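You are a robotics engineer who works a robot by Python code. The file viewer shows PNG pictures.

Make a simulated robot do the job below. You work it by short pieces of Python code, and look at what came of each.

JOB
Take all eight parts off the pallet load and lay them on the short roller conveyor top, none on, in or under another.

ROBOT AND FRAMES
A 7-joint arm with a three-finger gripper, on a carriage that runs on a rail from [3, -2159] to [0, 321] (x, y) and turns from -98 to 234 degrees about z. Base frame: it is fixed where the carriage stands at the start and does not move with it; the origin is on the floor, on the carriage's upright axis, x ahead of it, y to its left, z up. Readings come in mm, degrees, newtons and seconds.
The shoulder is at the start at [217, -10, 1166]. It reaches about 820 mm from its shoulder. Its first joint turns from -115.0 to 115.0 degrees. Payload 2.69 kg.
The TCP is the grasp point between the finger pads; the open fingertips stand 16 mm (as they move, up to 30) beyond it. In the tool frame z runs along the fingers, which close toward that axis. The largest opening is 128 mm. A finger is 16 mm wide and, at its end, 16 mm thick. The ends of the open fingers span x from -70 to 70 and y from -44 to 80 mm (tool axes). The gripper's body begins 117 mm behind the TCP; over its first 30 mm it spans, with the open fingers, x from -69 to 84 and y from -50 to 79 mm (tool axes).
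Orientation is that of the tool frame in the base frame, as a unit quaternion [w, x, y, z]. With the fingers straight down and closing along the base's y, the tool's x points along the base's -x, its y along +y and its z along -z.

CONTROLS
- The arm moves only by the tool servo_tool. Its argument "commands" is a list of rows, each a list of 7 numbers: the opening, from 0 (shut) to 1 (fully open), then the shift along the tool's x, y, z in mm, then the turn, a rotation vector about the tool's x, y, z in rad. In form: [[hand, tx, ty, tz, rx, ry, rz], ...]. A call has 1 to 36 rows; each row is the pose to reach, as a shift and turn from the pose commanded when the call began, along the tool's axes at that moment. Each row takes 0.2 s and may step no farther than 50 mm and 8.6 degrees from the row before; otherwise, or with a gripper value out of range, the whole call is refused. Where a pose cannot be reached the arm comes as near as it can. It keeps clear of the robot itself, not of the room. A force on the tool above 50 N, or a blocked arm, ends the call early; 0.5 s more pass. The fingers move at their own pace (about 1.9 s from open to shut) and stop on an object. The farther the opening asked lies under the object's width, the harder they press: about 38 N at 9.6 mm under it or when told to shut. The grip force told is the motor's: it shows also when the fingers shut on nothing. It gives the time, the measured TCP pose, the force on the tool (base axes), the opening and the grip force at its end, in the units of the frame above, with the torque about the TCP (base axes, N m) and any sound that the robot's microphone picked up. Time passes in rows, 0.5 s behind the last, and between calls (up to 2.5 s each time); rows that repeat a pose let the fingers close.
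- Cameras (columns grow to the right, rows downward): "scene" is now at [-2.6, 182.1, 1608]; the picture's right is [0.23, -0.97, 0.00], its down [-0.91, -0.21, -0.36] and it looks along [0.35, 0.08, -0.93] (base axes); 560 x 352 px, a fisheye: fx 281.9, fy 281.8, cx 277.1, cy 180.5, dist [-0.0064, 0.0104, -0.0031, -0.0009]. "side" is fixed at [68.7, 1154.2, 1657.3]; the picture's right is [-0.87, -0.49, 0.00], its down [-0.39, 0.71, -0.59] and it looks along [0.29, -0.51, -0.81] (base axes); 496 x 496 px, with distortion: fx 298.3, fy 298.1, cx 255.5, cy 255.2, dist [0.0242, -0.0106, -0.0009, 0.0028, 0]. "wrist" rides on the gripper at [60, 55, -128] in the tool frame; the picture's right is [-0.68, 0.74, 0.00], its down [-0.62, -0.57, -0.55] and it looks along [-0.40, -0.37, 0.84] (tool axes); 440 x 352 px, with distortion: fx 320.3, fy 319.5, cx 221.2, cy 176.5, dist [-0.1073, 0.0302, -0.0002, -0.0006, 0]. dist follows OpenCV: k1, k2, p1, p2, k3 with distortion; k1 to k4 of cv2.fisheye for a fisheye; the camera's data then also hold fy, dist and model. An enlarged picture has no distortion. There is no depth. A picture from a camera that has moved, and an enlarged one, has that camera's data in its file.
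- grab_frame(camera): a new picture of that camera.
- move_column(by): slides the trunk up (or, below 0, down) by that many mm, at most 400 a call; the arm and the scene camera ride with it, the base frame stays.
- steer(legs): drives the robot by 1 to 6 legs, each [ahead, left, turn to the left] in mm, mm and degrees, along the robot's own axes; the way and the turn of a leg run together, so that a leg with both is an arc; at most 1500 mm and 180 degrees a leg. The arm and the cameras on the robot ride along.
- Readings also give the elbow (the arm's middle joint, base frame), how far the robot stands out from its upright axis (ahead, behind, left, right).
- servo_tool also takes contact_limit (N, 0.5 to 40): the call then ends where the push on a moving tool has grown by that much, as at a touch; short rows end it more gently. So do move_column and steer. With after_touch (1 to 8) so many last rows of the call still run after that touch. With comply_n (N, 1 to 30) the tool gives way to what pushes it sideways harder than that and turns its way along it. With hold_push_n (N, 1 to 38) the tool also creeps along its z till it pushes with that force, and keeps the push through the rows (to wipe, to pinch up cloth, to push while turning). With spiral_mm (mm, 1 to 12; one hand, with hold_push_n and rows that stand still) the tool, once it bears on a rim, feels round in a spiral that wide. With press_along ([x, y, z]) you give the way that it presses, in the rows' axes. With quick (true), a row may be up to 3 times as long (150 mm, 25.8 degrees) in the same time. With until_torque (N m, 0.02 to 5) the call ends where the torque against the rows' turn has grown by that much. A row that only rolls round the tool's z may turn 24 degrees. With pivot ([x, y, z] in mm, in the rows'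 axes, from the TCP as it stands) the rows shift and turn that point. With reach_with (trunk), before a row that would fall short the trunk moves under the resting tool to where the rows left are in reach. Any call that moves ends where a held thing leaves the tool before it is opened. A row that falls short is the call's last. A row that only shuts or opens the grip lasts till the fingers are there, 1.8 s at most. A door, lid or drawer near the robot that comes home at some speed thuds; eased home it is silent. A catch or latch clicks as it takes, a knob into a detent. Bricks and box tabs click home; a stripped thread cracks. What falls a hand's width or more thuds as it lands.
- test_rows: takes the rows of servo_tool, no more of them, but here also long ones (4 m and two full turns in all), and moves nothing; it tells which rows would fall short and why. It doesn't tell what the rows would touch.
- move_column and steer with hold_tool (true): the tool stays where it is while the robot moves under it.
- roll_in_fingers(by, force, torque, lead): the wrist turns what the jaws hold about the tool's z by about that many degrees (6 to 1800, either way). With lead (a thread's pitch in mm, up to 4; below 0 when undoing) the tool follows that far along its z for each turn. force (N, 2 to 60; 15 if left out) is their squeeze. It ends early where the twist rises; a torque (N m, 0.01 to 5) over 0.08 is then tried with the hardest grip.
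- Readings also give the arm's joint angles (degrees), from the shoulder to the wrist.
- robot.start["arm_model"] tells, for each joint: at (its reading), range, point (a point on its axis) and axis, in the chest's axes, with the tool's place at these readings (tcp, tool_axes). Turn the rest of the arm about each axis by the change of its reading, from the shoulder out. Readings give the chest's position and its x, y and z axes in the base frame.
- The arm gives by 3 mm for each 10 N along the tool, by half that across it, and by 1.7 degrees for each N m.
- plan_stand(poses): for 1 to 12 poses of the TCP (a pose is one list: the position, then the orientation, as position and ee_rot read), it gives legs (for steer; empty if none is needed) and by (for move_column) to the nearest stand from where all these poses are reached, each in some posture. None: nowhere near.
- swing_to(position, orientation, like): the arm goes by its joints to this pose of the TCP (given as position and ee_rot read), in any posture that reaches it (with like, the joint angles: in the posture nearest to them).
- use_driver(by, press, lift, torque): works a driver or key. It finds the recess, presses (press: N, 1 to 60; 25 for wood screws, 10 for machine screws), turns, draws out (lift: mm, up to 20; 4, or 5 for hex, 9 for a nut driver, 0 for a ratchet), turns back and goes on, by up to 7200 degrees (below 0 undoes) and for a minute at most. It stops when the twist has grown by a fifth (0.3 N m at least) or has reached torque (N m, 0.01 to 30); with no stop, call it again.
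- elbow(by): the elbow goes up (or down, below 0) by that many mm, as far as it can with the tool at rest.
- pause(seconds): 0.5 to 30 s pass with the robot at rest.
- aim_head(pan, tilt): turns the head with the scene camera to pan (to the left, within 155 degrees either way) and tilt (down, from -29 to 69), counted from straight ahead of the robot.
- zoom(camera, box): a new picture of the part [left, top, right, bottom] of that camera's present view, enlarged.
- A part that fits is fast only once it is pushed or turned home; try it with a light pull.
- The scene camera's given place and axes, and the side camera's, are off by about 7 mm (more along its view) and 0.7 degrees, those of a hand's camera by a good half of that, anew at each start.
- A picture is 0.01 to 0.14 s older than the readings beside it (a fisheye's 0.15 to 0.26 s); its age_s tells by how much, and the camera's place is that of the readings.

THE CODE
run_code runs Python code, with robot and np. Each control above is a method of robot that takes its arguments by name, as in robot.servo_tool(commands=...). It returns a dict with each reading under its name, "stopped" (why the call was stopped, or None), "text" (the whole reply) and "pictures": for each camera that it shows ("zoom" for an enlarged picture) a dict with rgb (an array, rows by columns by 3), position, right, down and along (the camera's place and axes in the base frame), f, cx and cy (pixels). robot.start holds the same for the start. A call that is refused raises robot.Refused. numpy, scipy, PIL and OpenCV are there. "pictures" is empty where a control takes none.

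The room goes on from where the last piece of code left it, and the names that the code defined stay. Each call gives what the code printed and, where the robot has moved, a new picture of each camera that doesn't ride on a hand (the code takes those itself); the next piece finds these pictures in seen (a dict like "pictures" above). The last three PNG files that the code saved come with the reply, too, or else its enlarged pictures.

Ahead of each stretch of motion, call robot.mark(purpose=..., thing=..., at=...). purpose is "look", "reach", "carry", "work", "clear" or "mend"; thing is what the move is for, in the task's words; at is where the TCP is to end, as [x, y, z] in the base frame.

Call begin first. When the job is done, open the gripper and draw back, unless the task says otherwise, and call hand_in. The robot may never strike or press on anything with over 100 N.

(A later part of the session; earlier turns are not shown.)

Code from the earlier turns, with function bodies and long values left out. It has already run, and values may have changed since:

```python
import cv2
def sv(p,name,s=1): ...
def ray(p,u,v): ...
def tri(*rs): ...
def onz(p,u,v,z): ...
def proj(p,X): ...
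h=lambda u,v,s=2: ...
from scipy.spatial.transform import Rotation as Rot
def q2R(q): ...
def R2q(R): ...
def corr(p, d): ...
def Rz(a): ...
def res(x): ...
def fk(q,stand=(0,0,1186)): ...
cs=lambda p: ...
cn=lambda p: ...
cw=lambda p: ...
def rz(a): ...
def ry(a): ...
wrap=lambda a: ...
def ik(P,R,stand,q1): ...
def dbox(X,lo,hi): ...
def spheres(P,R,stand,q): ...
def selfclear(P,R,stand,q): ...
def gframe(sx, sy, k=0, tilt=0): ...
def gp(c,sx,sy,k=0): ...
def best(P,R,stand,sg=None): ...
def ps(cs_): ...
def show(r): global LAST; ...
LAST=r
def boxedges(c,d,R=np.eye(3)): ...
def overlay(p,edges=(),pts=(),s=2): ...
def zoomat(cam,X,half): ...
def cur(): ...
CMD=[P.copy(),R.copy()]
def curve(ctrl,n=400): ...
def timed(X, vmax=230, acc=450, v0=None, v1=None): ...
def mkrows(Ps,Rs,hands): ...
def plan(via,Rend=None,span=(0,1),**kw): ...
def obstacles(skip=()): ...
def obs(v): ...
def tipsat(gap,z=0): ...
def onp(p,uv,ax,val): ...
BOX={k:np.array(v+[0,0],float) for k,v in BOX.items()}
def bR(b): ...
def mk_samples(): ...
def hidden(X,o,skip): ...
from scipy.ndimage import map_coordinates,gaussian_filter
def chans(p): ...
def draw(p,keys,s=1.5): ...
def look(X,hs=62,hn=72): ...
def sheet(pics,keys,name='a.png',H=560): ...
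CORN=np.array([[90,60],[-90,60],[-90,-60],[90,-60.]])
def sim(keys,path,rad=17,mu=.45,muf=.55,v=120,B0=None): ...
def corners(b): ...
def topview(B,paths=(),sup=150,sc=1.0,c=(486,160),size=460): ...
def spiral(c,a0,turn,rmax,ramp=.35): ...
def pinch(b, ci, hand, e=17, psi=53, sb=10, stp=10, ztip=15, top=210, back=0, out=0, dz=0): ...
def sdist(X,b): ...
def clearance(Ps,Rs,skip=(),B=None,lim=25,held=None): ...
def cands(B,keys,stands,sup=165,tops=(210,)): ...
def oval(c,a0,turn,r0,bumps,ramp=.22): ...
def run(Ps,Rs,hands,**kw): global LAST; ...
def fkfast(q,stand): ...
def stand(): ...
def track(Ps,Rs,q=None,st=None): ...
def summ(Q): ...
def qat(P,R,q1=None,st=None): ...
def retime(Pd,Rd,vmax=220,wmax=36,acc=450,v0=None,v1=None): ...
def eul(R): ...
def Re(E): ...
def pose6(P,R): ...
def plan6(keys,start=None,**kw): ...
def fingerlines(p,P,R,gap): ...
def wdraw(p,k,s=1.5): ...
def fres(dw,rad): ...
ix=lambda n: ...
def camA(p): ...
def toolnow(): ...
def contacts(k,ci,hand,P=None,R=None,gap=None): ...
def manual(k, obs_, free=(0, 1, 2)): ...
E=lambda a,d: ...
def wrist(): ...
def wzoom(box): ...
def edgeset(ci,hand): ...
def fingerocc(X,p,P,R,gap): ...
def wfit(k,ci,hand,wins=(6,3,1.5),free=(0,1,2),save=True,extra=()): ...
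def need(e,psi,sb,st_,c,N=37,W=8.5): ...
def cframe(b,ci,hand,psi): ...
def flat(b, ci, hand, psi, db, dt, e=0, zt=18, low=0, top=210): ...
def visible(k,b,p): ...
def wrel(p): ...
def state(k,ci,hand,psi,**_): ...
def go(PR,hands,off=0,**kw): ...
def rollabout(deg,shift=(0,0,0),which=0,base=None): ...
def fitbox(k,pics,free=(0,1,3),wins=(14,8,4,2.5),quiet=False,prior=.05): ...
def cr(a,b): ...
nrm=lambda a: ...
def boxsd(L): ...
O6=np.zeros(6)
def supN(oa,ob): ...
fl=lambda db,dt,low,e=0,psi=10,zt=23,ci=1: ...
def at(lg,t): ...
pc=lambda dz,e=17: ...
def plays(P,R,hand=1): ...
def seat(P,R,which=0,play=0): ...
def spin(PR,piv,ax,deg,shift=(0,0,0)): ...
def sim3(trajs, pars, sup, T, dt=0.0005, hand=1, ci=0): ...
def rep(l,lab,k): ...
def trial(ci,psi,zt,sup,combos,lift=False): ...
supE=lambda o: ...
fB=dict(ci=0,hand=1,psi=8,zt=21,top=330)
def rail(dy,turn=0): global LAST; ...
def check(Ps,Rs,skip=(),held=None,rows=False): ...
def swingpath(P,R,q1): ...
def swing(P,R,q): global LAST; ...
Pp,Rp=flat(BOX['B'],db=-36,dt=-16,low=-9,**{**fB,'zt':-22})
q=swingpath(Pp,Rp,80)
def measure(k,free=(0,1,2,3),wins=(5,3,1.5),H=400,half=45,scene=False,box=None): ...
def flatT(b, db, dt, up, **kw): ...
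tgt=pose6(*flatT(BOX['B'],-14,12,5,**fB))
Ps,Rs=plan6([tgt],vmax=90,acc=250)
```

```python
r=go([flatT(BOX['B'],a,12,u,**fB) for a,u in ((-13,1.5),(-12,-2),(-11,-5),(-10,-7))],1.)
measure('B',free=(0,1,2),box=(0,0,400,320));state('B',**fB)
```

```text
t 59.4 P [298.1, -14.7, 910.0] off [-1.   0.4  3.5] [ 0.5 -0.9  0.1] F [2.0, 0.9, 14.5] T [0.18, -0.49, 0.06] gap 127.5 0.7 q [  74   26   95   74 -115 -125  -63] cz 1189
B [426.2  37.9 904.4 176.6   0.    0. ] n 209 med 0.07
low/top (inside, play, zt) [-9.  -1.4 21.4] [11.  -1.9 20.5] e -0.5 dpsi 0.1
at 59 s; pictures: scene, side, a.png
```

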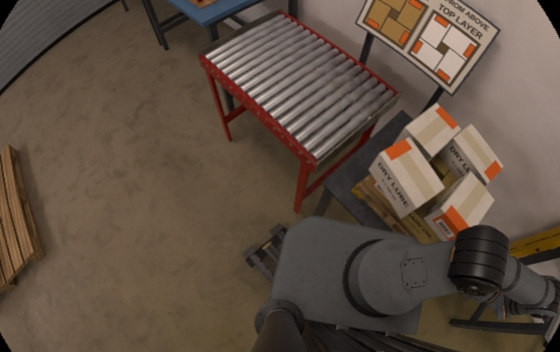

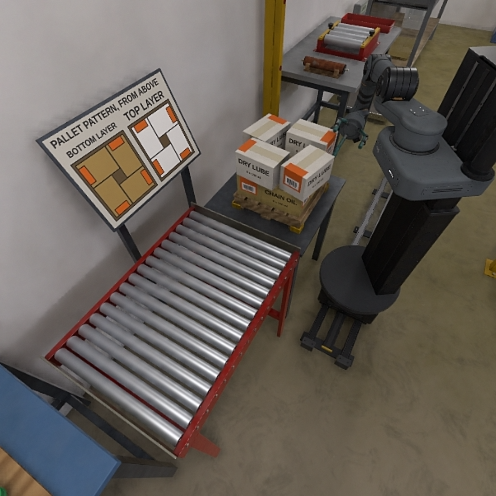

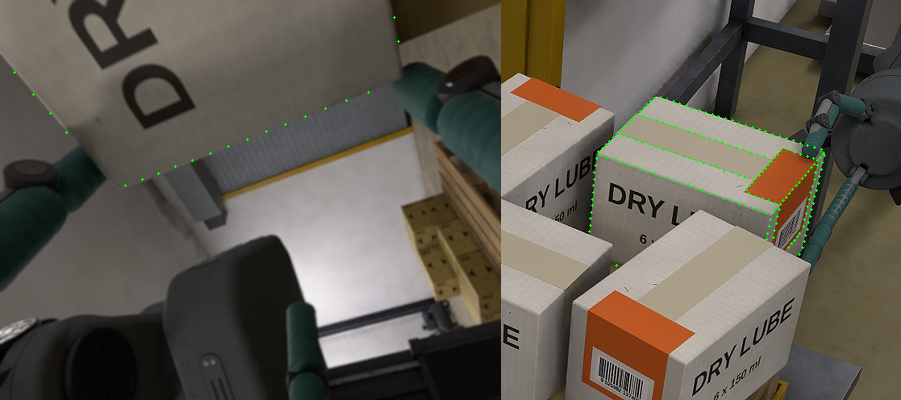

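```python
bB=np.array([427.1,37.3,905.3,176.6,0,0])
r=go([flatT(bB,a,d,u,**fB) for a,d,u in ((-9,12,-10),(-3,13,-10.5),(5,13.5,-10.5),(12,13.5,-10),(15,13.5,-9))],1.)
measure('B',free=(0,1,2),box=(0,0,400,320));state('B',**fB)
```

```text
t 60.7 P [309.2, -13.4, 901.1] off [-2.5  0.6  4.4] [ 0.8 -1.3  0.1] F [-1.3, -0.4, 16.3] T [0.21, -0.59, 0.08] gap 127.5 0.7 q [  74   25   97   70 -112 -128  -72] cz 1189
B [426.   37.9 904.3 176.6   0.    0. ] n 209 med 0.09
low/top (inside, play, zt) [15.1  1.  22. ] [10.6 -2.8 20.6] e -0.7 dpsi 0.1
at 61 s; pictures: scene, side, a.png
```

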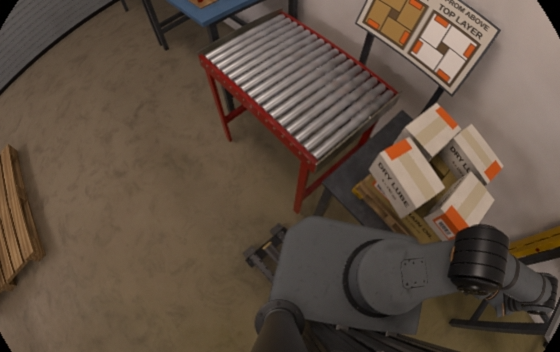

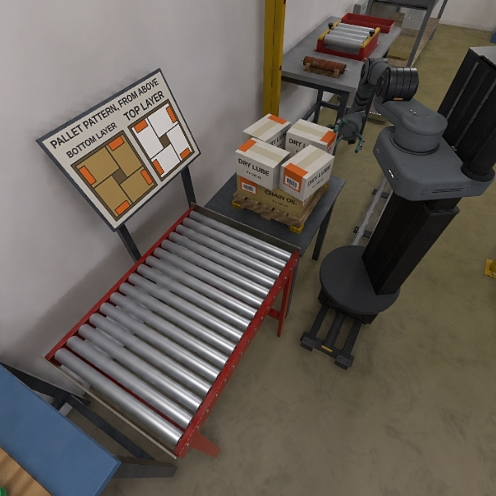

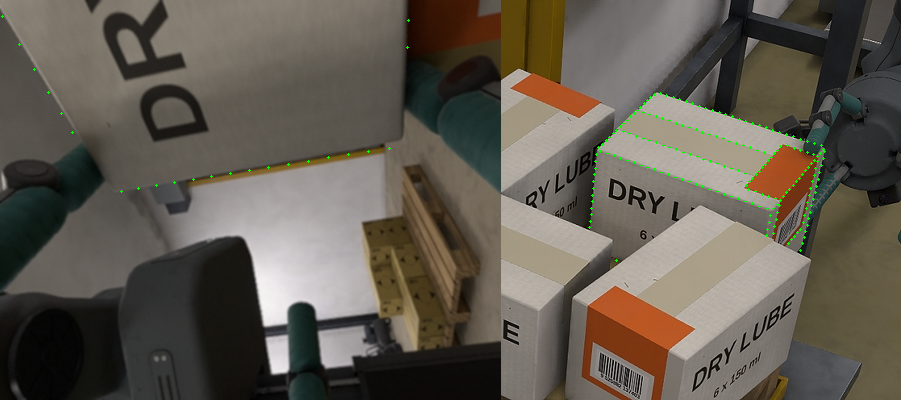

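```python
g,Rg=flatT(bB,15,11,-.8,**fB)
robot.mark(purpose='carry',thing='right part of the top layer',at=(g+[0,0,20]).tolist())
r=run([(CMD[0]+g)/2,g,g+[0,0,2],g+[0,-1,8],g+[0,-2,16],g+[0,-3,20]],[Rg]*6,0.8)
BOX['B'][2]+=14;BOX['B'][1]-=3;BOX['B'][4:]=[-1,2]
measure('B',free=range(6),wins=(7,5,3,1.5),box=(0,0,400,320));state('B',**fB)
```

```text
t 62.6 P [309.0, -17.0, 923.9] off [-1.5  0.1 -0.3] [-0.1  0.5  0.1] F [-0.2, -0.9, -8.1] T [-0.4, 0.92, -0.03] gap 126.3 37.8 q [  72   27   92   76 -114 -126  -72] cz 1191
B [427.1  30.5 920.5 176.5  -0.9   1.2] n 235 med 0.07
low/top (inside, play, zt) [14.3 -3.2 26.3] [ 8.7  0.3 24.7] e -0.8 dpsi 0.2
at 63 s; pictures: scene, side, a.png
```

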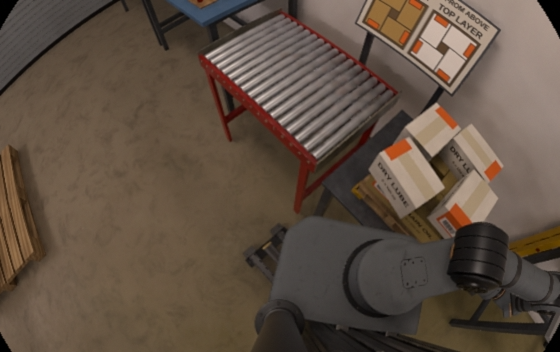

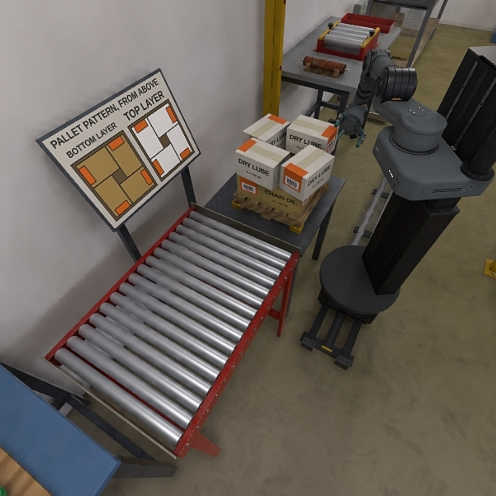

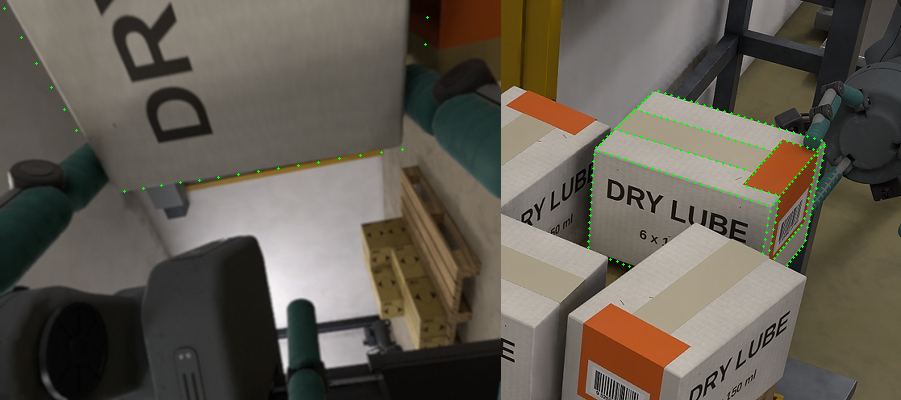

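```python
a1_=wzoom((0,0,400,320));r=robot.pause(seconds=2);LAST=r;a2_=wzoom((0,0,400,320));print(r['t'],r['mean force'],r['wrist_torque'],r['finger_gap'],r['gripper_force'])
def shift(p,q,box):
    l,t,rr,b=box;A=p['rgb'][t:b,l:rr].mean(2).astype(np.float32);B=q['rgb'][t:b,l:rr].mean(2).astype(np.float32)
    M=np.eye(2,3,dtype=np.float32);cv2.findTransformECC(A,B,M,cv2.MOTION_TRANSLATION);return M[:,2]
print('letter shift px (0.42 mm each)',shift(a1_,a2_,(115,45,200,135)))
BOX['B'][:3]=[427,33.5,921.5]
measure('B',free=range(6),wins=(5,3,1.5),box=(0,0,400,320),scene=True,H=300);state('B',**fB)
```

```text
64.6 [0.01, 0.16, -8.41] [-0.4, 0.96, 0.0] 126.3 37.7
letter shift px (0.42 mm each) [0.01 0.  ]
B [426.9  33.8 923.6 176.6  -0.5   0.6] n 438 med 0.08
low/top (inside, play, zt) [15.8 -0.4 22.7] [10.7 -2.4 21.8] e -0.4 dpsi -0.0
at 65 s; pictures: scene, side, a.png
```

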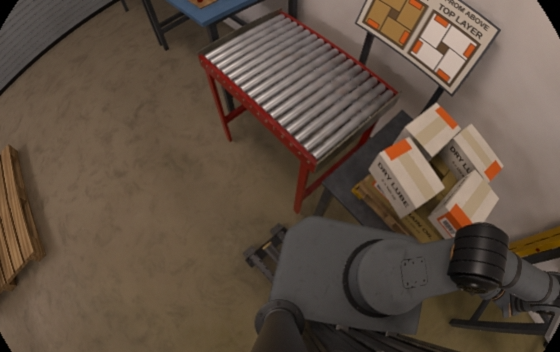

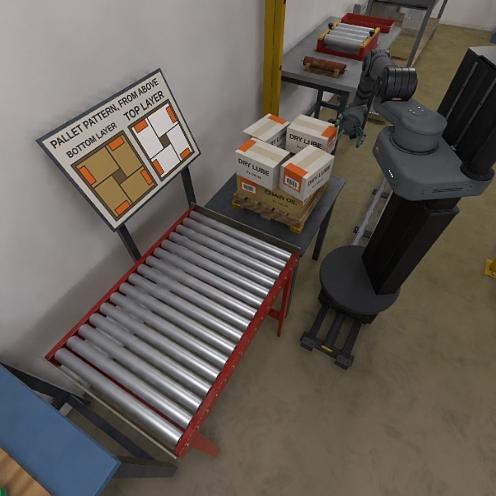

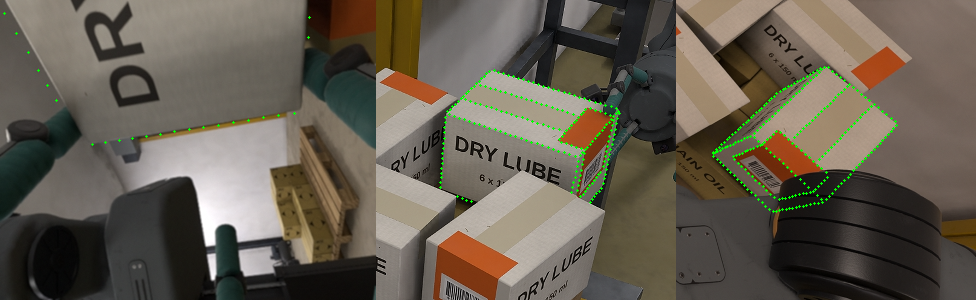

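```python
b0=BOX['B'].copy();pics=look(b0[:3],32,42)
sheet([a2_,pics[0],pics[1]],'B',H=480)
```

```text
at 65 s; pictures: a.png
```

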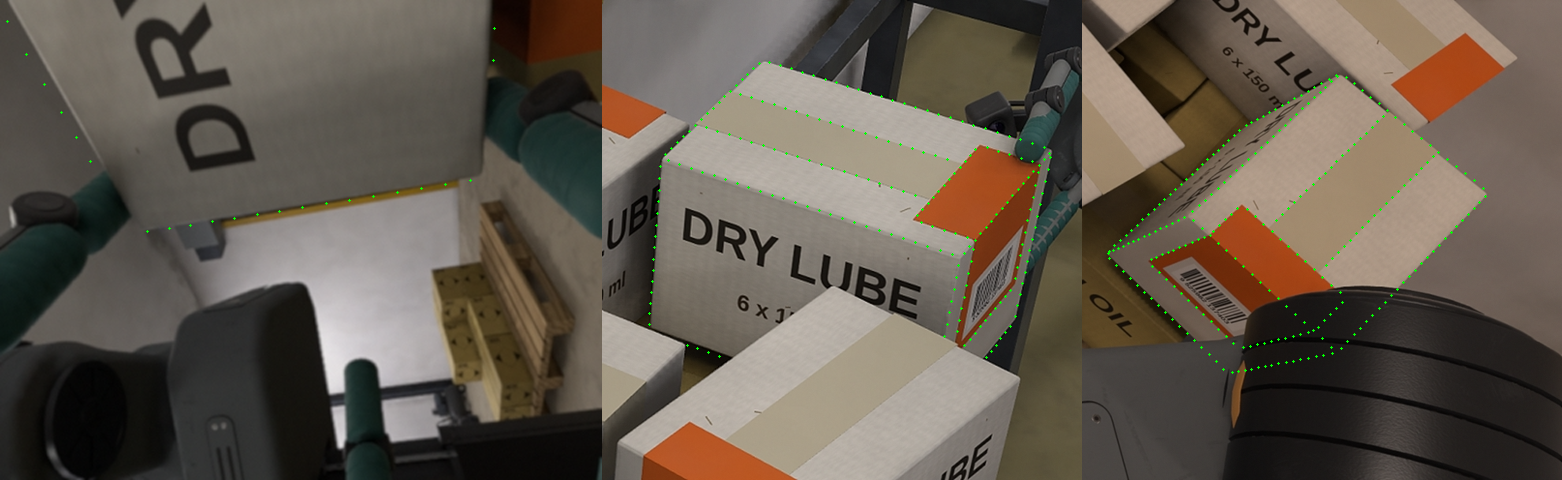

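```python
HP=np.array([[a,b,c] for a in np.linspace(-90,90,7) for b in np.linspace(-60,60,5) for c in (-55,55)])
def hold(k):
    global HELD,HK,HR,HT
    P,R=cur();b=BOX[k];HK=k;HR=R.T@bR(b);HT=R.T@(b[:3]-P);HELD=HT+HP@HR.T
def tobox(X,Rb):
    zb=Rb[:,2];ax=np.cross([0,0,1],zb);rv=ax/(np.linalg.norm(ax)+1e-12)*np.arccos(np.clip(zb[2],-1,1));M=Rot.from_rotvec(rv).as_matrix().T@Rb
    return np.r_[X,np.degrees(np.arctan2(M[1,0],M[0,0])),np.degrees(rv[:2])]
def carried(): P,R=cur();BOX[HK]=tobox(P+R@HT,R@HR)
def toolfor(b): R=bR(b)@HR.T;return b[:3]-R@HT,R
hold('B')
bt=np.array([390,1145,742+55+45,180,0,0.]);tg=pose6(*toolfor(bt));tg[1]-=217;c=pose6(*CMD);print(c,tg)
Ps,Rs=plan6([(312,-30,1075,92,2,c[5]),(500,200,1060,70,3,c[5]),(510,600,1055,75,3,c[5]),(330,850,960,95,1,c[5]),tg],vmax=230,acc=400)
check(Ps,Rs,'B',HELD)
# release trials on a plane
PARS=[(.45,.35,7,8.4,2),(.55,.2,10,8.4,2),(.5,.45,7,8.4,2)]
C_,hz,inw,Z=cframe(O6,0,1,8);a=flatT(O6,15,11,-.8,ci=0,hand=1,psi=8,zt=22);trs=[];lab=[]
for nm,piv,ax,deg in (('roll',np.array([-90,0,-55.]),[0,-1,0],6.5),('pitch',np.array([0,-60,-55.]),[1,0,0],9.5)):
  up=[spin(a,piv,ax,deg*f) for f in (.5,1)];P,R=up[-1];T=P+tipsat(127.6)@R.T;top_=T[T[:,2].argmax()]-10*R[:,2]
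  for rn,seq in (('swing out',[spin((P,R),top_,R[:,2],14*f) for f in (.33,.66,1)]),('swing+shift',[spin((P,R),top_,R[:,2],8*f,-inw*13*f) for f in (.33,.66,1)]),('pitch out',[spin((P,R),top_,np.cross(Z,hz),14*f) for f in (.33,.66,1)])):
    trs.append([(0,*a,0),(.2,*a,38),(.45,*up[0],38),(.7,*up[1],38),(.9,P,R,0)]+[(1.3+.4*i,*s,0) for i,s in enumerate(seq)]);lab.append((nm,rn))
lg=sim3(trs,PARS,supN(0,0),2.5)
for i,s in enumerate(lab):print(s,*[f"| X {lg[-1]['X'][j].round().astype(int)} yaw {lg[-1]['rv'][j,2]:.0f} N {lg[-1]['N'][j].round().astype(int)} vz {min(np.diff([l['X'][j,2] for l in lg]))/.03:.0f}" for j in range(3*i,3*i+3)])
```

```text
[ 310.49  -17.11  924.18   94.6     0.   -121.84] [ 277.15  870.53  839.56   97.97   -0.41 -122.4 ]
30 min [ -30    5   58   37 -115 -126 -105   40    0] max [ 72  43 117 136 -14 -84 -73 144   0] step [ 6  3  9 14  8  5  5] end [-29   5 117  37 -18 -84 -81] every row is in reach
  clear [16, 16, 9, 10, 34, 47, 49, 47, 45, 33, 25, 24, 23, 24, 26, 47, 51, 47, 42, 45, 58, 80, 102, 125, 141, 113, 80, 48, 28, 21] {'C': 9.2, 'F': 16.2}
('roll', 'swing out') | X [-4  1  0] yaw 1 N [0 0] vz -164 | X [-4  0  0] yaw 0 N [0 0] vz -182 | X [-2  2  0] yaw 1 N [0 0] vz -195
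('roll', 'swing+shift') | X [ 6  3 10] yaw -1 N [10  7] vz -0 | X [ 7  3 10] yaw -1 N [12 11] vz -0 | X [ 6  3 10] yaw -1 N [9 7] vz -0
('roll', 'pitch out') | X [-7  2 11] yaw 8 N [11 10] vz -0 | X [-5  5 11] yaw 7 N [12 12] vz -0 | X [-7  2 11] yaw 8 N [11 10] vz -0
('pitch', 'swing out') | X [ 2 -6  0] yaw -1 N [0 0] vz -197 | X [ 3 -4  0] yaw -2 N [0 0] vz -162 | X [ 3 -4  0] yaw -1 N [0 0] vz -179
('pitch', 'swing+shift') | X [14 -4  9] yaw -4 N [10  8] vz -1 | X [15  0  9] yaw -6 N [11 10] vz -0 | X [14 -4  9] yaw -4 N [10  8] vz -1
('pitch', 'pitch out') | X [ 0 -5  0] yaw -0 N [0 0] vz -213 | X [-1 -7 11] yaw 2 N [19 27] vz -0 | X [ 0 -2  0] yaw -1 N [0 0] vz -199
at 65 s; pictures: scene, side
```

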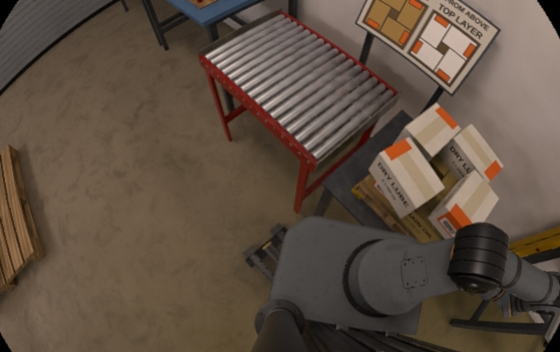

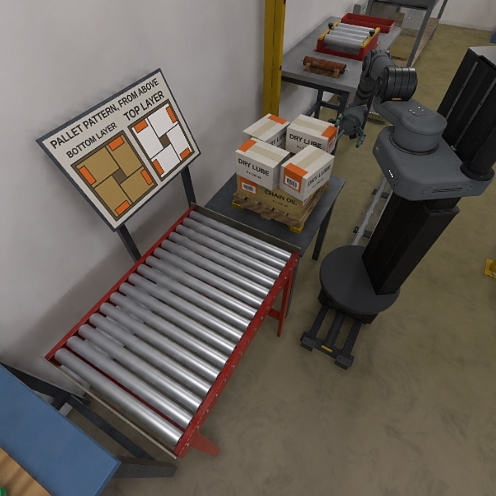

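```python
def tilted(b,ci,roll=5,pitch=3,lift=0,hand=1):
    # the box tipped onto the bottom corner opposite the pinch
    C,f,inw,Z=cframe(b,ci,hand,0);piv=2*b[:3]-C-55*Z;piv[1]=b[1]+np.clip(piv[1]-b[1],*( (-46,46) if abs(piv[1]-b[1])<75 else (-69,69)))
    Q=Rot.from_rotvec(np.cross(Z,inw)*np.radians(roll)+np.cross(Z,f)*np.radians(pitch)).as_matrix()
    return tobox(piv+Q@(b[:3]-piv)+[0,0,lift],Q@bR(b))
ZC=742
DEST={'B':np.array([392,1147.7,ZC+55,180,0,0.])}
tg=pose6(*toolfor(tilted(DEST['B'],0,lift=35)));tg[1]-=217
Ps,Rs=plan6([(292,-35,1090,92,2,c[5]),(500,200,1070,70,3,c[5]),(510,600,1060,75,3,c[5]),(330,850,960,95,2,c[5]+3),tg],vmax=230,acc=400)
if check(Ps,Rs,'B',HELD):
    robot.mark(purpose='carry',thing='right part of the top layer',at=toolfor(tilted(DEST['B'],0))[0].tolist())
    r=run(Ps,Rs,.8)
    if not r['stopped'] and r['gripper_force']>30: rail(217)
    carried();print(BOX['B']);pics=look(BOX['B'][:3],95,50);fitbox('B',pics,free=range(6),wins=(7,4,2));sheet(pics,'B',H=480)
```

```text
30 min [ -30    6   56   46 -116 -126 -104   24    0] max [ 72  44 110 137 -16 -83 -73 144   0] step [ 6  3  8 13  8  5  5] end [-29   6 110  46 -20 -83 -77] every row is in reach
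  clear [16, 20, 18, 20, 42, 57, 62, 59, 56, 49, 40, 34, 32, 31, 32, 48, 54, 55, 48, 48, 57, 75, 98, 121, 144, 122, 90, 59, 39, 32] {'C': 17.8, 'F': 16.4}
t 71.1 P [284.8, 877.9, 852.3] off [ 0.1  1.3 -0.1] [-0.4 -0.  -0.2] F [0.5, 0.4, -8.2] T [-0.49, 0.92, -0.02] gap 126.3 37.8 q [-29   6 109  48 -19 -83 -77] cz 1188
rail None t 73.3 [ 315.9   34.8 1187.7] [286.8, 1094.2, 852.7] F [1.1, -0.9, -9.0] gap 126.3 38.1
[ 399.57 1150.89  842.09  179.72   -3.15    5.03]
B [ 399.9 1150.7  841.6  179.5   -2.6    5.2] n 462 med 0.34
at 73 s; pictures: scene, side, a.png
```

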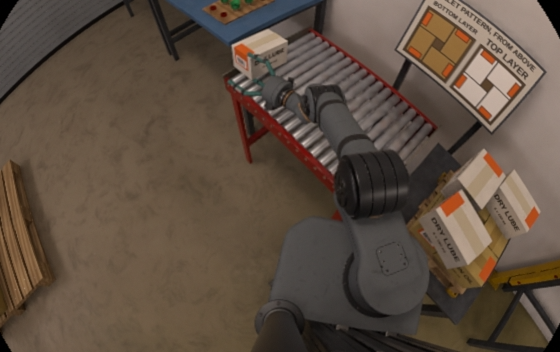

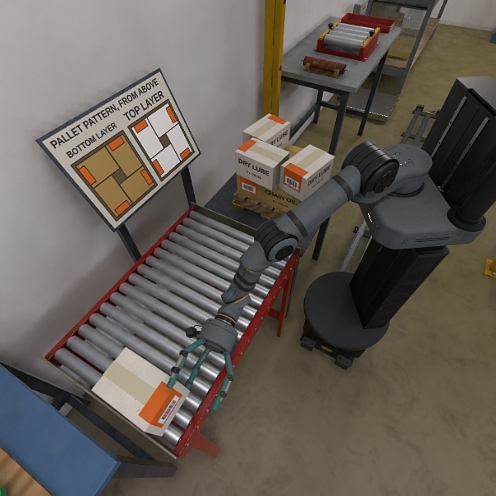

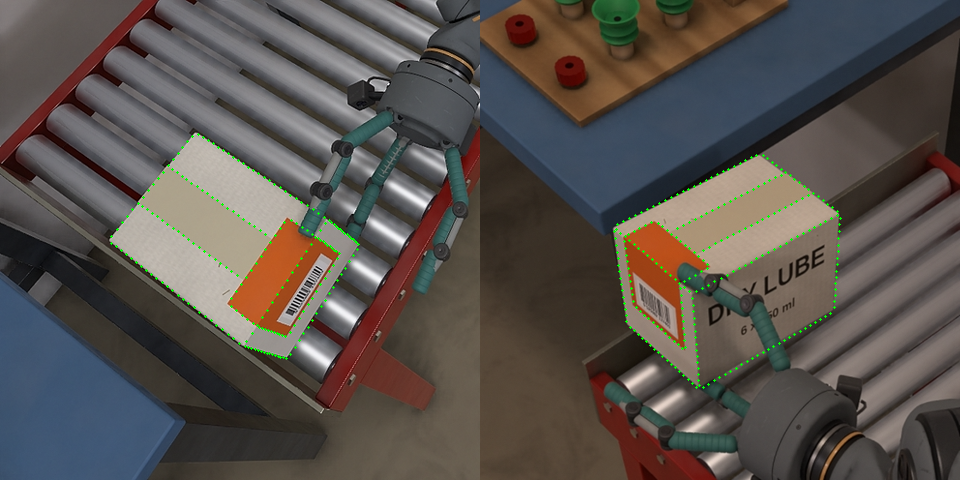

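```python
g,Rg=CMD[0].copy(),CMD[1].copy()
r=run([g+[-1,-1.5,-10],g+[-2,-3,-22]]+[g+[-2,-3,-22-4*i] for i in range(1,7)],[Rg]*8,.8,contact_limit=3)
carried();b=BOX['B'];print(b,'lowest',(b[:3]+HP@bR(b).T)[:,2].min(),'finger underside',(cur()[0]+tipsat(127)@cur()[1].T)[:,2].min()-8)
sv(cs(zoomat('side',[330,1110,770],45)),'a.png')
```

```text
t 75.7 P [283.6, 1089.4, 814.7] off [-1.1 -0.5  7.9] [-0.3 -0.5 -0.1] F [-0.1, 0.8, -6.6] T [-0.34, 0.72, 0.07] gap 126.3 37.6 q [-24  -1 128  13 -27 -69 -72] cz 1186 out of reach, approached as far as the arm can: row 7 (row 7: the arm can't take that pose from this posture; short by 5.0 mm and 0.0 degrees)
[ 396.41 1146.22  805.26  179.76   -2.96    4.53] lowest 740.2969181094466 finger underside 742.774829177386
at 76 s; pictures: scene, side, a.png
```

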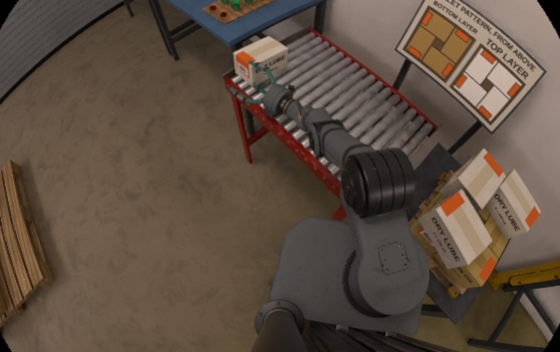

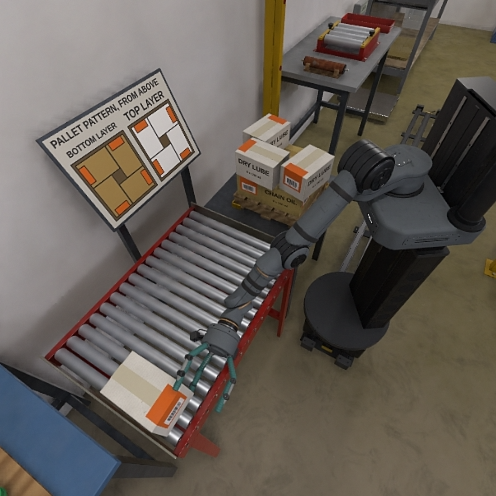

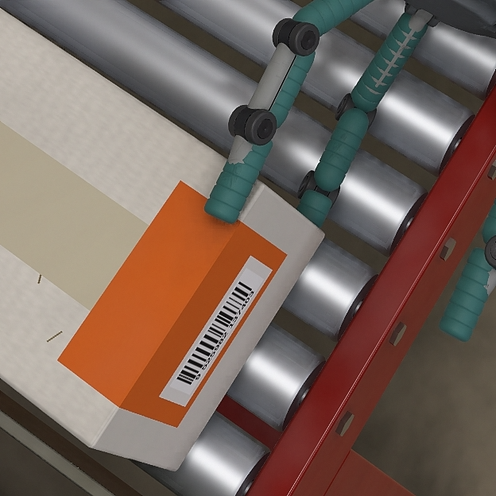

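```python
CMD[:]=cur()
def release_rows(hand=1,angles=(0,2.5,5,7.5,10,13,17),keep=.6):
    z0=(CMD[0]+tipsat(127.6)@CMD[1].T)[:,2].min();PR=[]
    for a in angles:
        P,R=rollabout(a*hand,which=2);PR.append((P-[0,0,keep*((P+tipsat(127.6)@R.T)[:,2].min()-z0)],R))
    return PR
PR=release_rows();print(robot.test_rows(commands=mkrows(*zip(*PR),1))['text'])
robot.mark(purpose='clear',thing='right part of the top layer',at=PR[-1][0].tolist())
r=go(PR,1.)
BOX['B']=DEST['B'].copy();BOX['B'][2]=796;pics=look(BOX['B'][:3],85,50);fitbox('B',pics,free=range(6),wins=(8,5,2));sheet(pics,'B',H=400);state('B',**fB)
```

```text
every row is in reach
t 77.6 P [266.1, 1088.2, 828.8] off [-1.6  0.5  4.4] [ 1.3 -2.9  0.2] F [0.6, 0.0, 3.9] T [0.5, -1.59, 0.1] gap 128.8 0.2 q [-27   1 115  41 -16 -83 -64] cz 1186
B [ 391.3 1141.6  804.9  177.9   -2.8   -2. ] n 146 med 0.6
low/top (inside, play, zt) [-16.6 -17.5  24. ] [22.3 10.8 21.2] e -2.0 dpsi 2.0
at 78 s; pictures: scene, side, a.png
```

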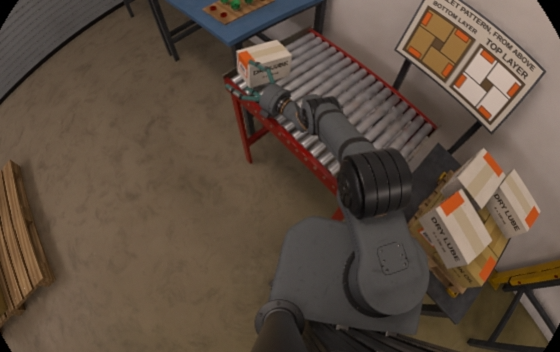

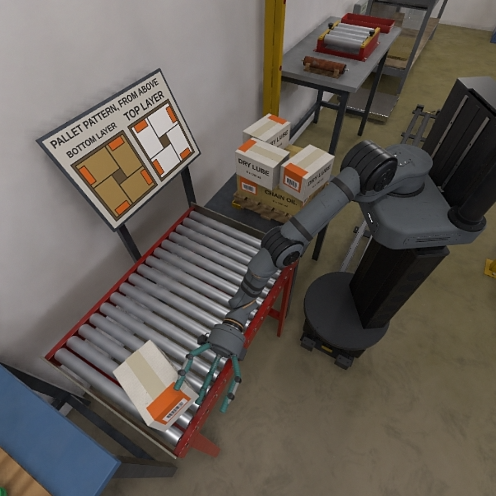

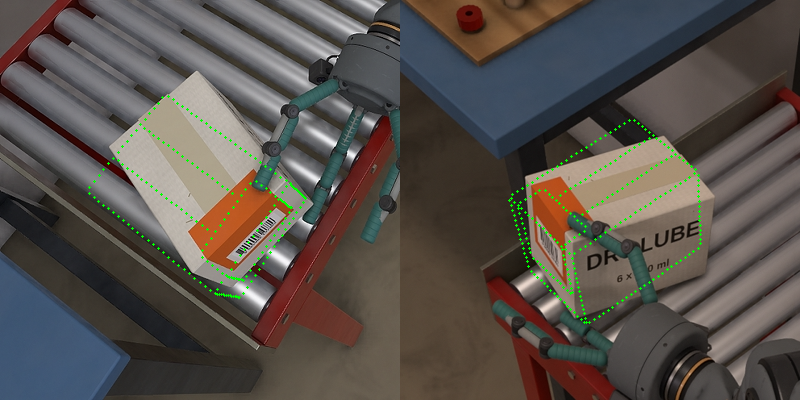

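```python
def multifit(k,pics,inits,free=range(6),wins=(10,6,3,2)):
    bestb=None
    for b in inits:
        BOX[k]=np.array(b,float);fitbox(k,pics,free=free,wins=wins,quiet=True);sc=0
        for p in pics:
            X,m=visible(k,BOX[k],p);u=proj(p,X[m]);C=chans(p);G=sum(np.hypot(*np.gradient(a)) for a in C);sc+=np.minimum(map_coordinates(G,u.T[::-1],order=1),.08).sum()
        if bestb is None or sc>bestb[0]:bestb=(sc,BOX[k].copy())
    BOX[k]=bestb[1];fitbox(k,pics,free=free,wins=(3,1.5))
multifit('B',pics,[np.r_[np.array([318,1100])+(Rz(a)@[78,46,0])[:2],805,180+a,-2,4.5] for a in (-12,-16,-20,-24)])
state('B',**fB);sheet([wrist()]+pics,'B',H=400)
```

```text
B [ 391.8 1119.9  812.8  164.8   -2.4    5.6] n 427 med 0.39
low/top (inside, play, zt) [ 0.6  3.  21.9] [24.5 -5.8 27. ] e -0.6 dpsi 15.2
at 78 s; pictures: a.png
```

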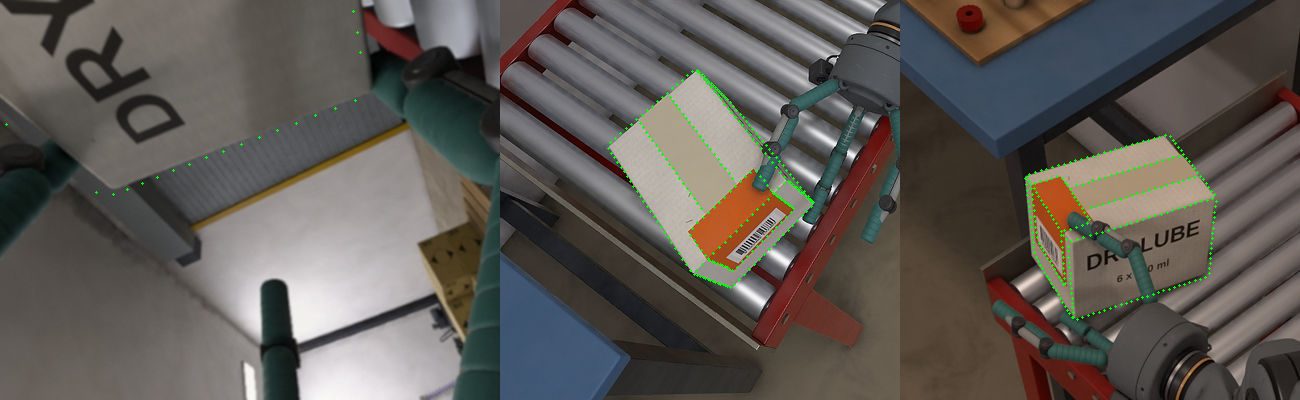

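```python
outw=np.cross([0,0,1],CMD[1][:,2]);outw/=np.linalg.norm(outw)
PR=[rollabout(a,outw*s+[0,0,u],which=2) for a,s,u in ((.5,2,0),(1,4,0),(1.5,6,0),(2,8,0),(2.5,10,0))]
r=go(PR,1.)
b=BOX['B'].copy();pics=look(BOX['B'][:3],85,50)
multifit('B',pics,[np.r_[b[0],b[1]+dy,797,b[3]+a,0,0] for a in (-8,0,8) for dy in (-15,0,15)]+[b]);state('B',**fB);sheet(pics,'B',H=400)
```

```text
t 78.9 P [256.6, 1086.5, 831.5] off [0.8 0.4 4.7] [ 0.3 -3.1  0. ] F [4.2, 1.0, 3.7] T [0.15, -1.84, 0.15] gap 128.8 1.4 q [-28   1 112  49 -13 -86 -64] cz 1187
B [ 386.7 1110.3  806.8  160.2   -4.     7.2] n 482 med 0.24
low/top (inside, play, zt) [-3.5 -0.9 20.2] [22.2 -2.2 26.7] e -1.0 dpsi 19.4
at 79 s; pictures: scene, side, a.png
```

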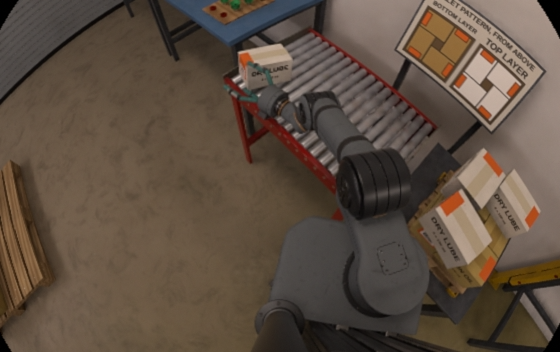

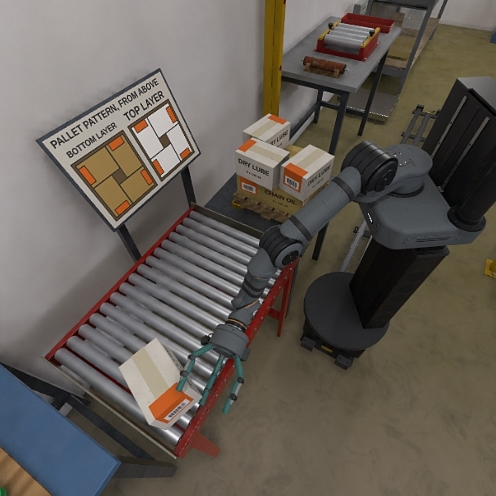

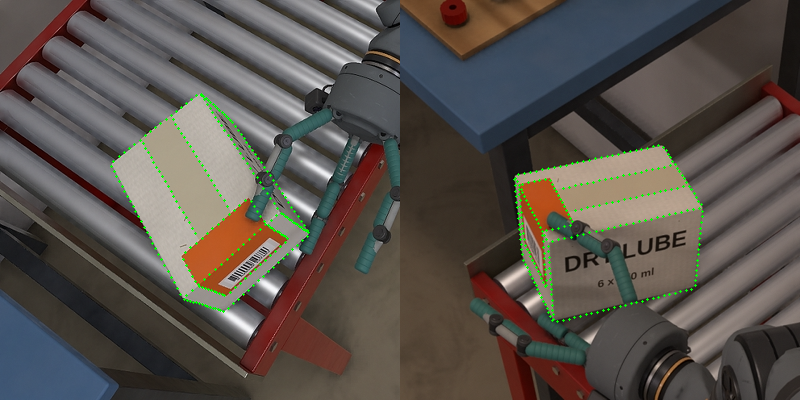

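```python
za=wzoom((290,20,420,124));zb=wzoom((0,85,130,189));T=cur()[0]+tipsat(128.8,-15)@cur()[1].T;lo_=T[T[:,2].argmin()]
zc=zoomat('scene',lo_,10);zd=zoomat('side',lo_,18)
sv(np.hstack([np.clip(za['rgb']*1.6,0,255).astype(np.uint8),np.clip(zb['rgb']*1.6,0,255).astype(np.uint8),cv2.resize(np.clip(zc['rgb']*1.5,0,255).astype(np.uint8),(351,za['rgb'].shape[0])),cv2.resize(zd['rgb'],(351,za['rgb'].shape[0]))]),'a.png')
```

```text
at 79 s; pictures: a.png
```

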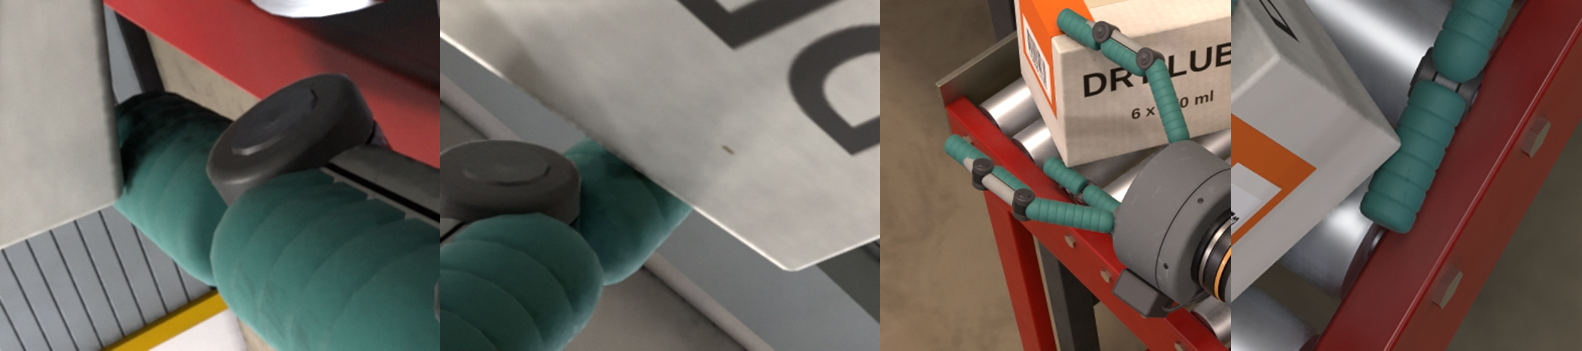

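```python
PR=[rollabout(a,outw*s+[0,0,u],which=2) for a,s,u in ((1,1.5,0),(2,3,0),(3,4.5,0),(4,6,0))]
r=go(PR,1.)
b=BOX['B'].copy();pics=look(BOX['B'][:3],85,50)
multifit('B',pics,[np.r_[b[0],b[1]+dy,797,b[3]+a,0,0] for a in (-8,0,8) for dy in (-15,0,15)]+[b]);state('B',**fB);sheet(pics,'B',H=330)
```

```text
t 80.4 P [247.6, 1084.8, 831.4] off [ 0.7 -0.3  0.5] [-0.2  0.4 -0.1] F [0.9, 0.0, -0.5] T [-0.04, 0.03, 0.0] gap 128.1 0.0 q [-28   0 110  53 -10 -89 -58] cz 1187
B [ 375.1 1105.6  796.5  162.     0.2   -0. ] n 433 med 0.25
low/top (inside, play, zt) [-18.4 -26.2  19.1] [39.9 12.7 41.2] e 2.2 dpsi 17.7
at 80 s; pictures: scene, side, a.png
```

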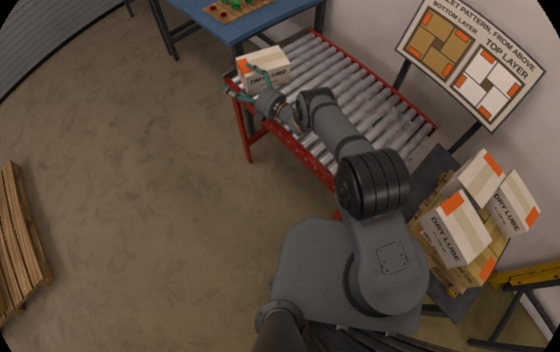

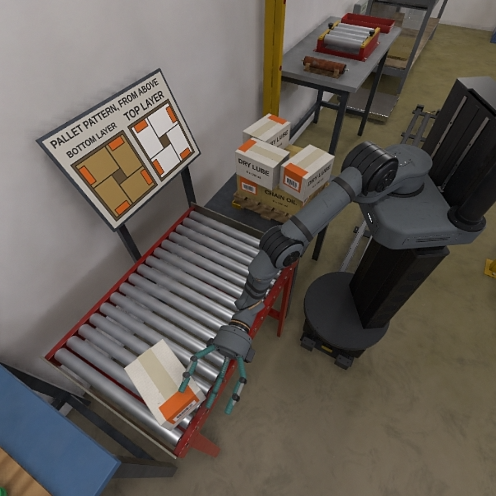

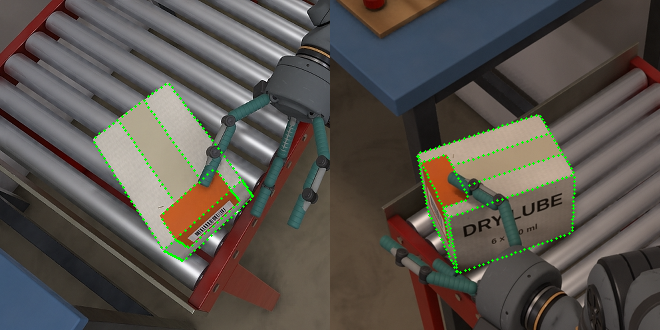

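```python
import inspect
def sim3(trajs,pars,sup,T,dt=5e-4,hand=1,ci=0,ani=(1,1)):
    n=len(trajs)*len(pars);ts=np.arange(0,T,dt);PP=[];RR=[];GG=[];ani=np.array(ani)
    for tr in trajs:
        t=np.array([a[0] for a in tr]);tc=np.clip(ts,t[0],t[-1]);rv=np.array([Rot.from_matrix(a[2]@tr[0][2].T).as_rotvec() for a in tr])
        Y=np.c_[np.array([a[1] for a in tr]),rv,[a[3] for a in tr]];Y=gaussian_filter(np.stack([np.interp(tc,t,Y[:,i]) for i in range(7)],1),(.04/dt,0),mode='nearest')
        PP.append(Y[:,:3]);RR.append(Rot.from_rotvec(Y[:,3:6]).as_matrix()@tr[0][2]);GG.append(Y[:,6])
    PP,RR,GG=[np.stack(a,1) for a in (PP,RR,GG)];ti=np.repeat(range(len(trajs)),len(pars));mu,mus,kr,W,tor=np.tile(np.array(pars,float),(len(trajs),1)).T[...,None]
    an=np.radians([-30 if hand>0 else 90,210]*2);rd=np.stack([np.cos(an),np.sin(an),0*an],1);bias=np.array([1,1,-1,-1])*.035
    m=W/9810;I=m*np.array([2208,3708,3900.]);X=np.zeros((n,3));X[:,2]=-W[:,0]/len(sup)/60;Q=np.tile(np.eye(3),(n,1,1));v=np.zeros((n,3));w_=v.copy();hx=v.copy();hr=v.copy()
    u=np.zeros((n,4));du=u.copy();g=np.zeros((n,1));fs=np.zeros((n,4,3));ss=np.zeros((n,len(sup),2));ts_=np.zeros((n,4));hv=v.copy();hw=v.copy();log=[]
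    for i in range(1,len(ts)):
        R=RR[i,ti];z=R[:,:,2];z=z+cr(hr,z);r_=rd@R.transpose(0,2,1);r_=r_+cr(hr[:,None],r_);P=PP[i,ti]+hx
        dR=RR[i]@RR[i-1].transpose(0,2,1);om=(np.stack([dR[:,2,1],dR[:,0,2],dR[:,1,0]],1)/dt)[ti]+hw;pv=((PP[i]-PP[i-1])/dt)[ti]+hv
        tip=P[:,None]+r_*(71.8+u)[...,None]+z[:,None]*(14-.8*g)[...,None]
        L0=(tip-X[:,None])@Q;zl=z[:,None]@Q;a=np.full((n,4),30.);st=15
        for _ in range(12):
            d,nl=boxsd(L0-a[...,None]*zl);a=a+st*np.sign((nl*zl).sum(-1)-bias);st/=2
        nl=nl-np.where(a>.1,(nl*zl).sum(-1),0)[...,None]*zl
        nn=nl@Q.transpose(0,2,1);C=tip-a[...,None]*z[:,None]-nn*d[...,None]
        vr=pv[:,None]+cr(om[:,None],C-P[:,None])+du[...,None]*r_-v[:,None]-cr(w_[:,None],C-X[:,None])
        N=np.maximum(0,45*(8-d));fs+=30*vr*dt;fs-=nn*(fs*nn).sum(-1)[...,None];ts_+=1500*((om-w_)[:,None]*nn).sum(-1)*dt
        sc=np.minimum(1,N/(np.hypot(nrm(fs)/mu,ts_/tor)+1e-9));fs*=sc[...,None];ts_*=sc
        f=fs-nn*N[...,None];F=f.sum(1);Tq=(cr(C-X[:,None],f)+nn*ts_[...,None]).sum(1)
        hv=(-.22*F-hx)/.07;hw=(-3e-5*cr(C-P[:,None],f).sum(1)-hr)/.06;hx+=hv*dt;hr+=hw*dt
        g=np.minimum(0,g+dt*np.clip(3*(kr*(u-g).mean(1,keepdims=True)-GG[i,ti][:,None]),-30,30))
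        fr=-(f*r_).sum(-1);du=(fr+np.roll(fr,2,1)-kr*(u-g))/.2;u+=du*dt
        rs=sup@Q.transpose(0,2,1);vs=v[:,None]+cr(w_[:,None],rs);pen=-55-(X[:,None,2]+rs[...,2]);Ns=np.maximum(0,np.where(pen>0,60*pen-.08*vs[...,2],0))
        ss-=40*vs[...,:2]*dt;lim=(mus*Ns)[...,None]*ani;ss=np.clip(ss,-lim,lim);ss*=np.minimum(1,mus*Ns/(nrm(ss)+1e-9))[...,None];f2=np.concatenate([ss,Ns[...,None]],-1)
        F2=F+f2.sum(1);F2[:,2]-=W[:,0];v+=dt*(F2/m-3*v);w_+=dt*((Tq+cr(rs,f2).sum(1))/I-3*w_);X+=v*dt;Q+=dt*cr(w_[:,None],Q.transpose(0,2,1)).transpose(0,2,1)
        if i%60==0:
            U,_,Vt=np.linalg.svd(Q);Q=U@Vt;iw=-hand*cr(np.array([0,0,1.])+0*zl,zl);iw/=nrm(iw)[...,None]
            log.append(dict(t=ts[i],X=X.copy(),rv=np.degrees(Rot.from_matrix(Q).as_rotvec()),N=N[:,:2]+N[:,2:],d=((L0[:,:2]-np.r_[CORN[ci],0])*iw).sum(-1),F=-F,T=hr/3e-2,Ns=Ns.sum(1),e=-np.degrees(np.arcsin(zl[:,0,2]))))
    return log
PARS=[(.5,.35,6,8.4,2),(.6,.35,9,8.4,2)]
def reltest(ci,ani,roll):
    C_,hz,inw,Z=cframe(O6,ci,1,0);trs=[];lab=[]
    for db,dt_ in ((11,10),(6,8)):
        a=flatT(O6,db,dt_,-.8,ci=ci,hand=1,psi=2,zt=22);piv=-C_-55*Z
        up=[spin(a,piv,hz,roll*f) for f in (.5,1)]
        for a1,a2 in ((0,22),(dt_*.46+3.5,db*.46+11),(dt_*.46+6,db*.46+13)):
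            s1=rollabout(-a1,base=up[1]);s2=rollabout(a2,which=2,base=s1)
            trs.append([(0,*a,0),(.3,*a,38),(.55,*up[0],38),(.8,*up[1],38),(1.1,*up[1],0),(1.7,*s1,0),(2.3,*rollabout(a2/2,which=2,base=s1),0),(2.9,*s2,0)]);lab.append((db,dt_,round(a1),round(a2)))
    lg=sim3(trs,PARS,supN(0,0),3.3,ci=ci,ani=ani)
    for i,s in enumerate(lab):print(' ',s,*[f"| d1 {at(lg,1.72)['d'][j].round().astype(int)} X {lg[-1]['X'][j].round().astype(int)} yaw {lg[-1]['rv'][j,2]:.0f} T {max(nrm(l['T'][j]) for l in lg[40:]):.1f}" for j in range(2*i,2*i+2)])
print('long side, heading 90');reltest(0,(1,.1),6.3)
print('end, heading 90');reltest(1,(.1,1),9.6)
print('end, heading 0');reltest(1,(1,.1),9.6)
```

```text
long side, heading 90
  (11, 10, 0, 22) | d1 [11 10] X [-2  2  0] yaw -1 T 0.4 | d1 [11 10] X [-2  1  0] yaw -0 T 0.7
  (11, 10, 8, 16) | d1 [12 -1] X [0 5 0] yaw -2 T 0.6 | d1 [12  2] X [ 5 23 11] yaw -15 T 0.9
  (11, 10, 11, 18) | d1 [12 -9] X [1 6 0] yaw -3 T 0.6 | d1 [14 -3] X [0 9 0] yaw -6 T 1.0
  (6, 8, 0, 22) | d1 [6 8] X [-3  0  0] yaw 1 T 0.3 | d1 [6 8] X [-3  0  0] yaw 0 T 0.6
  (6, 8, 7, 14) | d1 [ 7 -5] X [-2  2  0] yaw 0 T 0.4 | d1 [7 0] X [1 6 0] yaw -4 T 0.7
  (6, 8, 10, 16) | d1 [  7 -10] X [1 6 0] yaw -3 T 0.4 | d1 [  7 -10] X [1 6 0] yaw -3 T 0.7
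end, heading 90
  (11, 10, 0, 22) | d1 [11 10] X [-1 -3  0] yaw 1 T 0.4 | d1 [11 10] X [-1 -2  0] yaw -0 T 0.7
  (11, 10, 8, 16) | d1 [12  5] X [-5  4  0] yaw -4 T 0.6 | d1 [12  6] X [-5 -1 11] yaw -7 T 0.8
  (11, 10, 11, 18) | d1 [12  3] X [-6  7  0] yaw -6 T 0.7 | d1 [12  5] X [-8 -1 11] yaw -10 T 1.0
  (6, 8, 0, 22) | d1 [6 8] X [ 0 -4  0] yaw 1 T 0.3 | d1 [6 8] X [-1 -3  0] yaw 0 T 0.6
  (6, 8, 7, 14) | d1 [7 2] X [-4  2  0] yaw -2 T 0.5 | d1 [7 4] X [-4  4  0] yaw -4 T 0.7
  (6, 8, 10, 16) | d1 [ 7 -1] X [-5  3  0] yaw -3 T 0.6 | d1 [7 2] X [-5  7  0] yaw -6 T 0.8
end, heading 0
  (11, 10, 0, 22) | d1 [11 10] X [-1 -8  0] yaw 1 T 0.5 | d1 [11 10] X [ 0 -8  0] yaw 0 T 0.8
  (11, 10, 8, 16) | d1 [11  4] X [ 0 14 11] yaw 0 T 0.5 | d1 [12  6] X [-2  2  0] yaw -2 T 0.8
  (11, 10, 11, 18) | d1 [11  3] X [-1 19 11] yaw 0 T 0.7 | d1 [13  5] X [-4  8 11] yaw -4 T 0.9
  (6, 8, 0, 22) | d1 [6 8] X [ -1 -10   0] yaw 1 T 0.4 | d1 [6 8] X [ 0 -9  0] yaw 0 T 0.7
  (6, 8, 7, 14) | d1 [6 1] X [-1  6  0] yaw 1 T 0.5 | d1 [7 4] X [-1  1  0] yaw -1 T 0.7
  (6, 8, 10, 16) | d1 [ 7 -1] X [-1  1  0] yaw 1 T 0.5 | d1 [7 2] X [-2  4  0] yaw -2 T 0.8
at 80 s; pictures: none, as the robot has not moved
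```

```python
c=pose6(*CMD);print(c)
Rn=Re([82,20,-92]);lt=Rn@tipsat(127.6)[0]
def bytip(p): return np.r_[np.array(p)-lt,82,20,-92]
Ps,Rs=plan6([np.r_[c[:3]+[0,-75,12],c[3:]],bytip((400,940,775)),bytip((428,1000,772)),bytip((432,1096,772))],vmax=170,v1=(85,70))
check(Ps,Rs)
```

```text
[ 246.9  1085.06  830.89   97.8     1.91  -94.01]
17 min [ -28   -2   86   43  -30 -105  -68  138    0] max [-17   6 109  97  -6 -45 -55 144   0] step [ 2  2  4 11  3  7  2] end [-19  -2  99  43 -30 -45 -55] every row is in reach
  clear [4, 8, 13, 17, 21, 24, 26, 26, 25, 14, 2, -12, -25, -31, -34, -38, -40] {'conv': 3.6, 'B': -39.7}
at 80 s; pictures: scene, side
```

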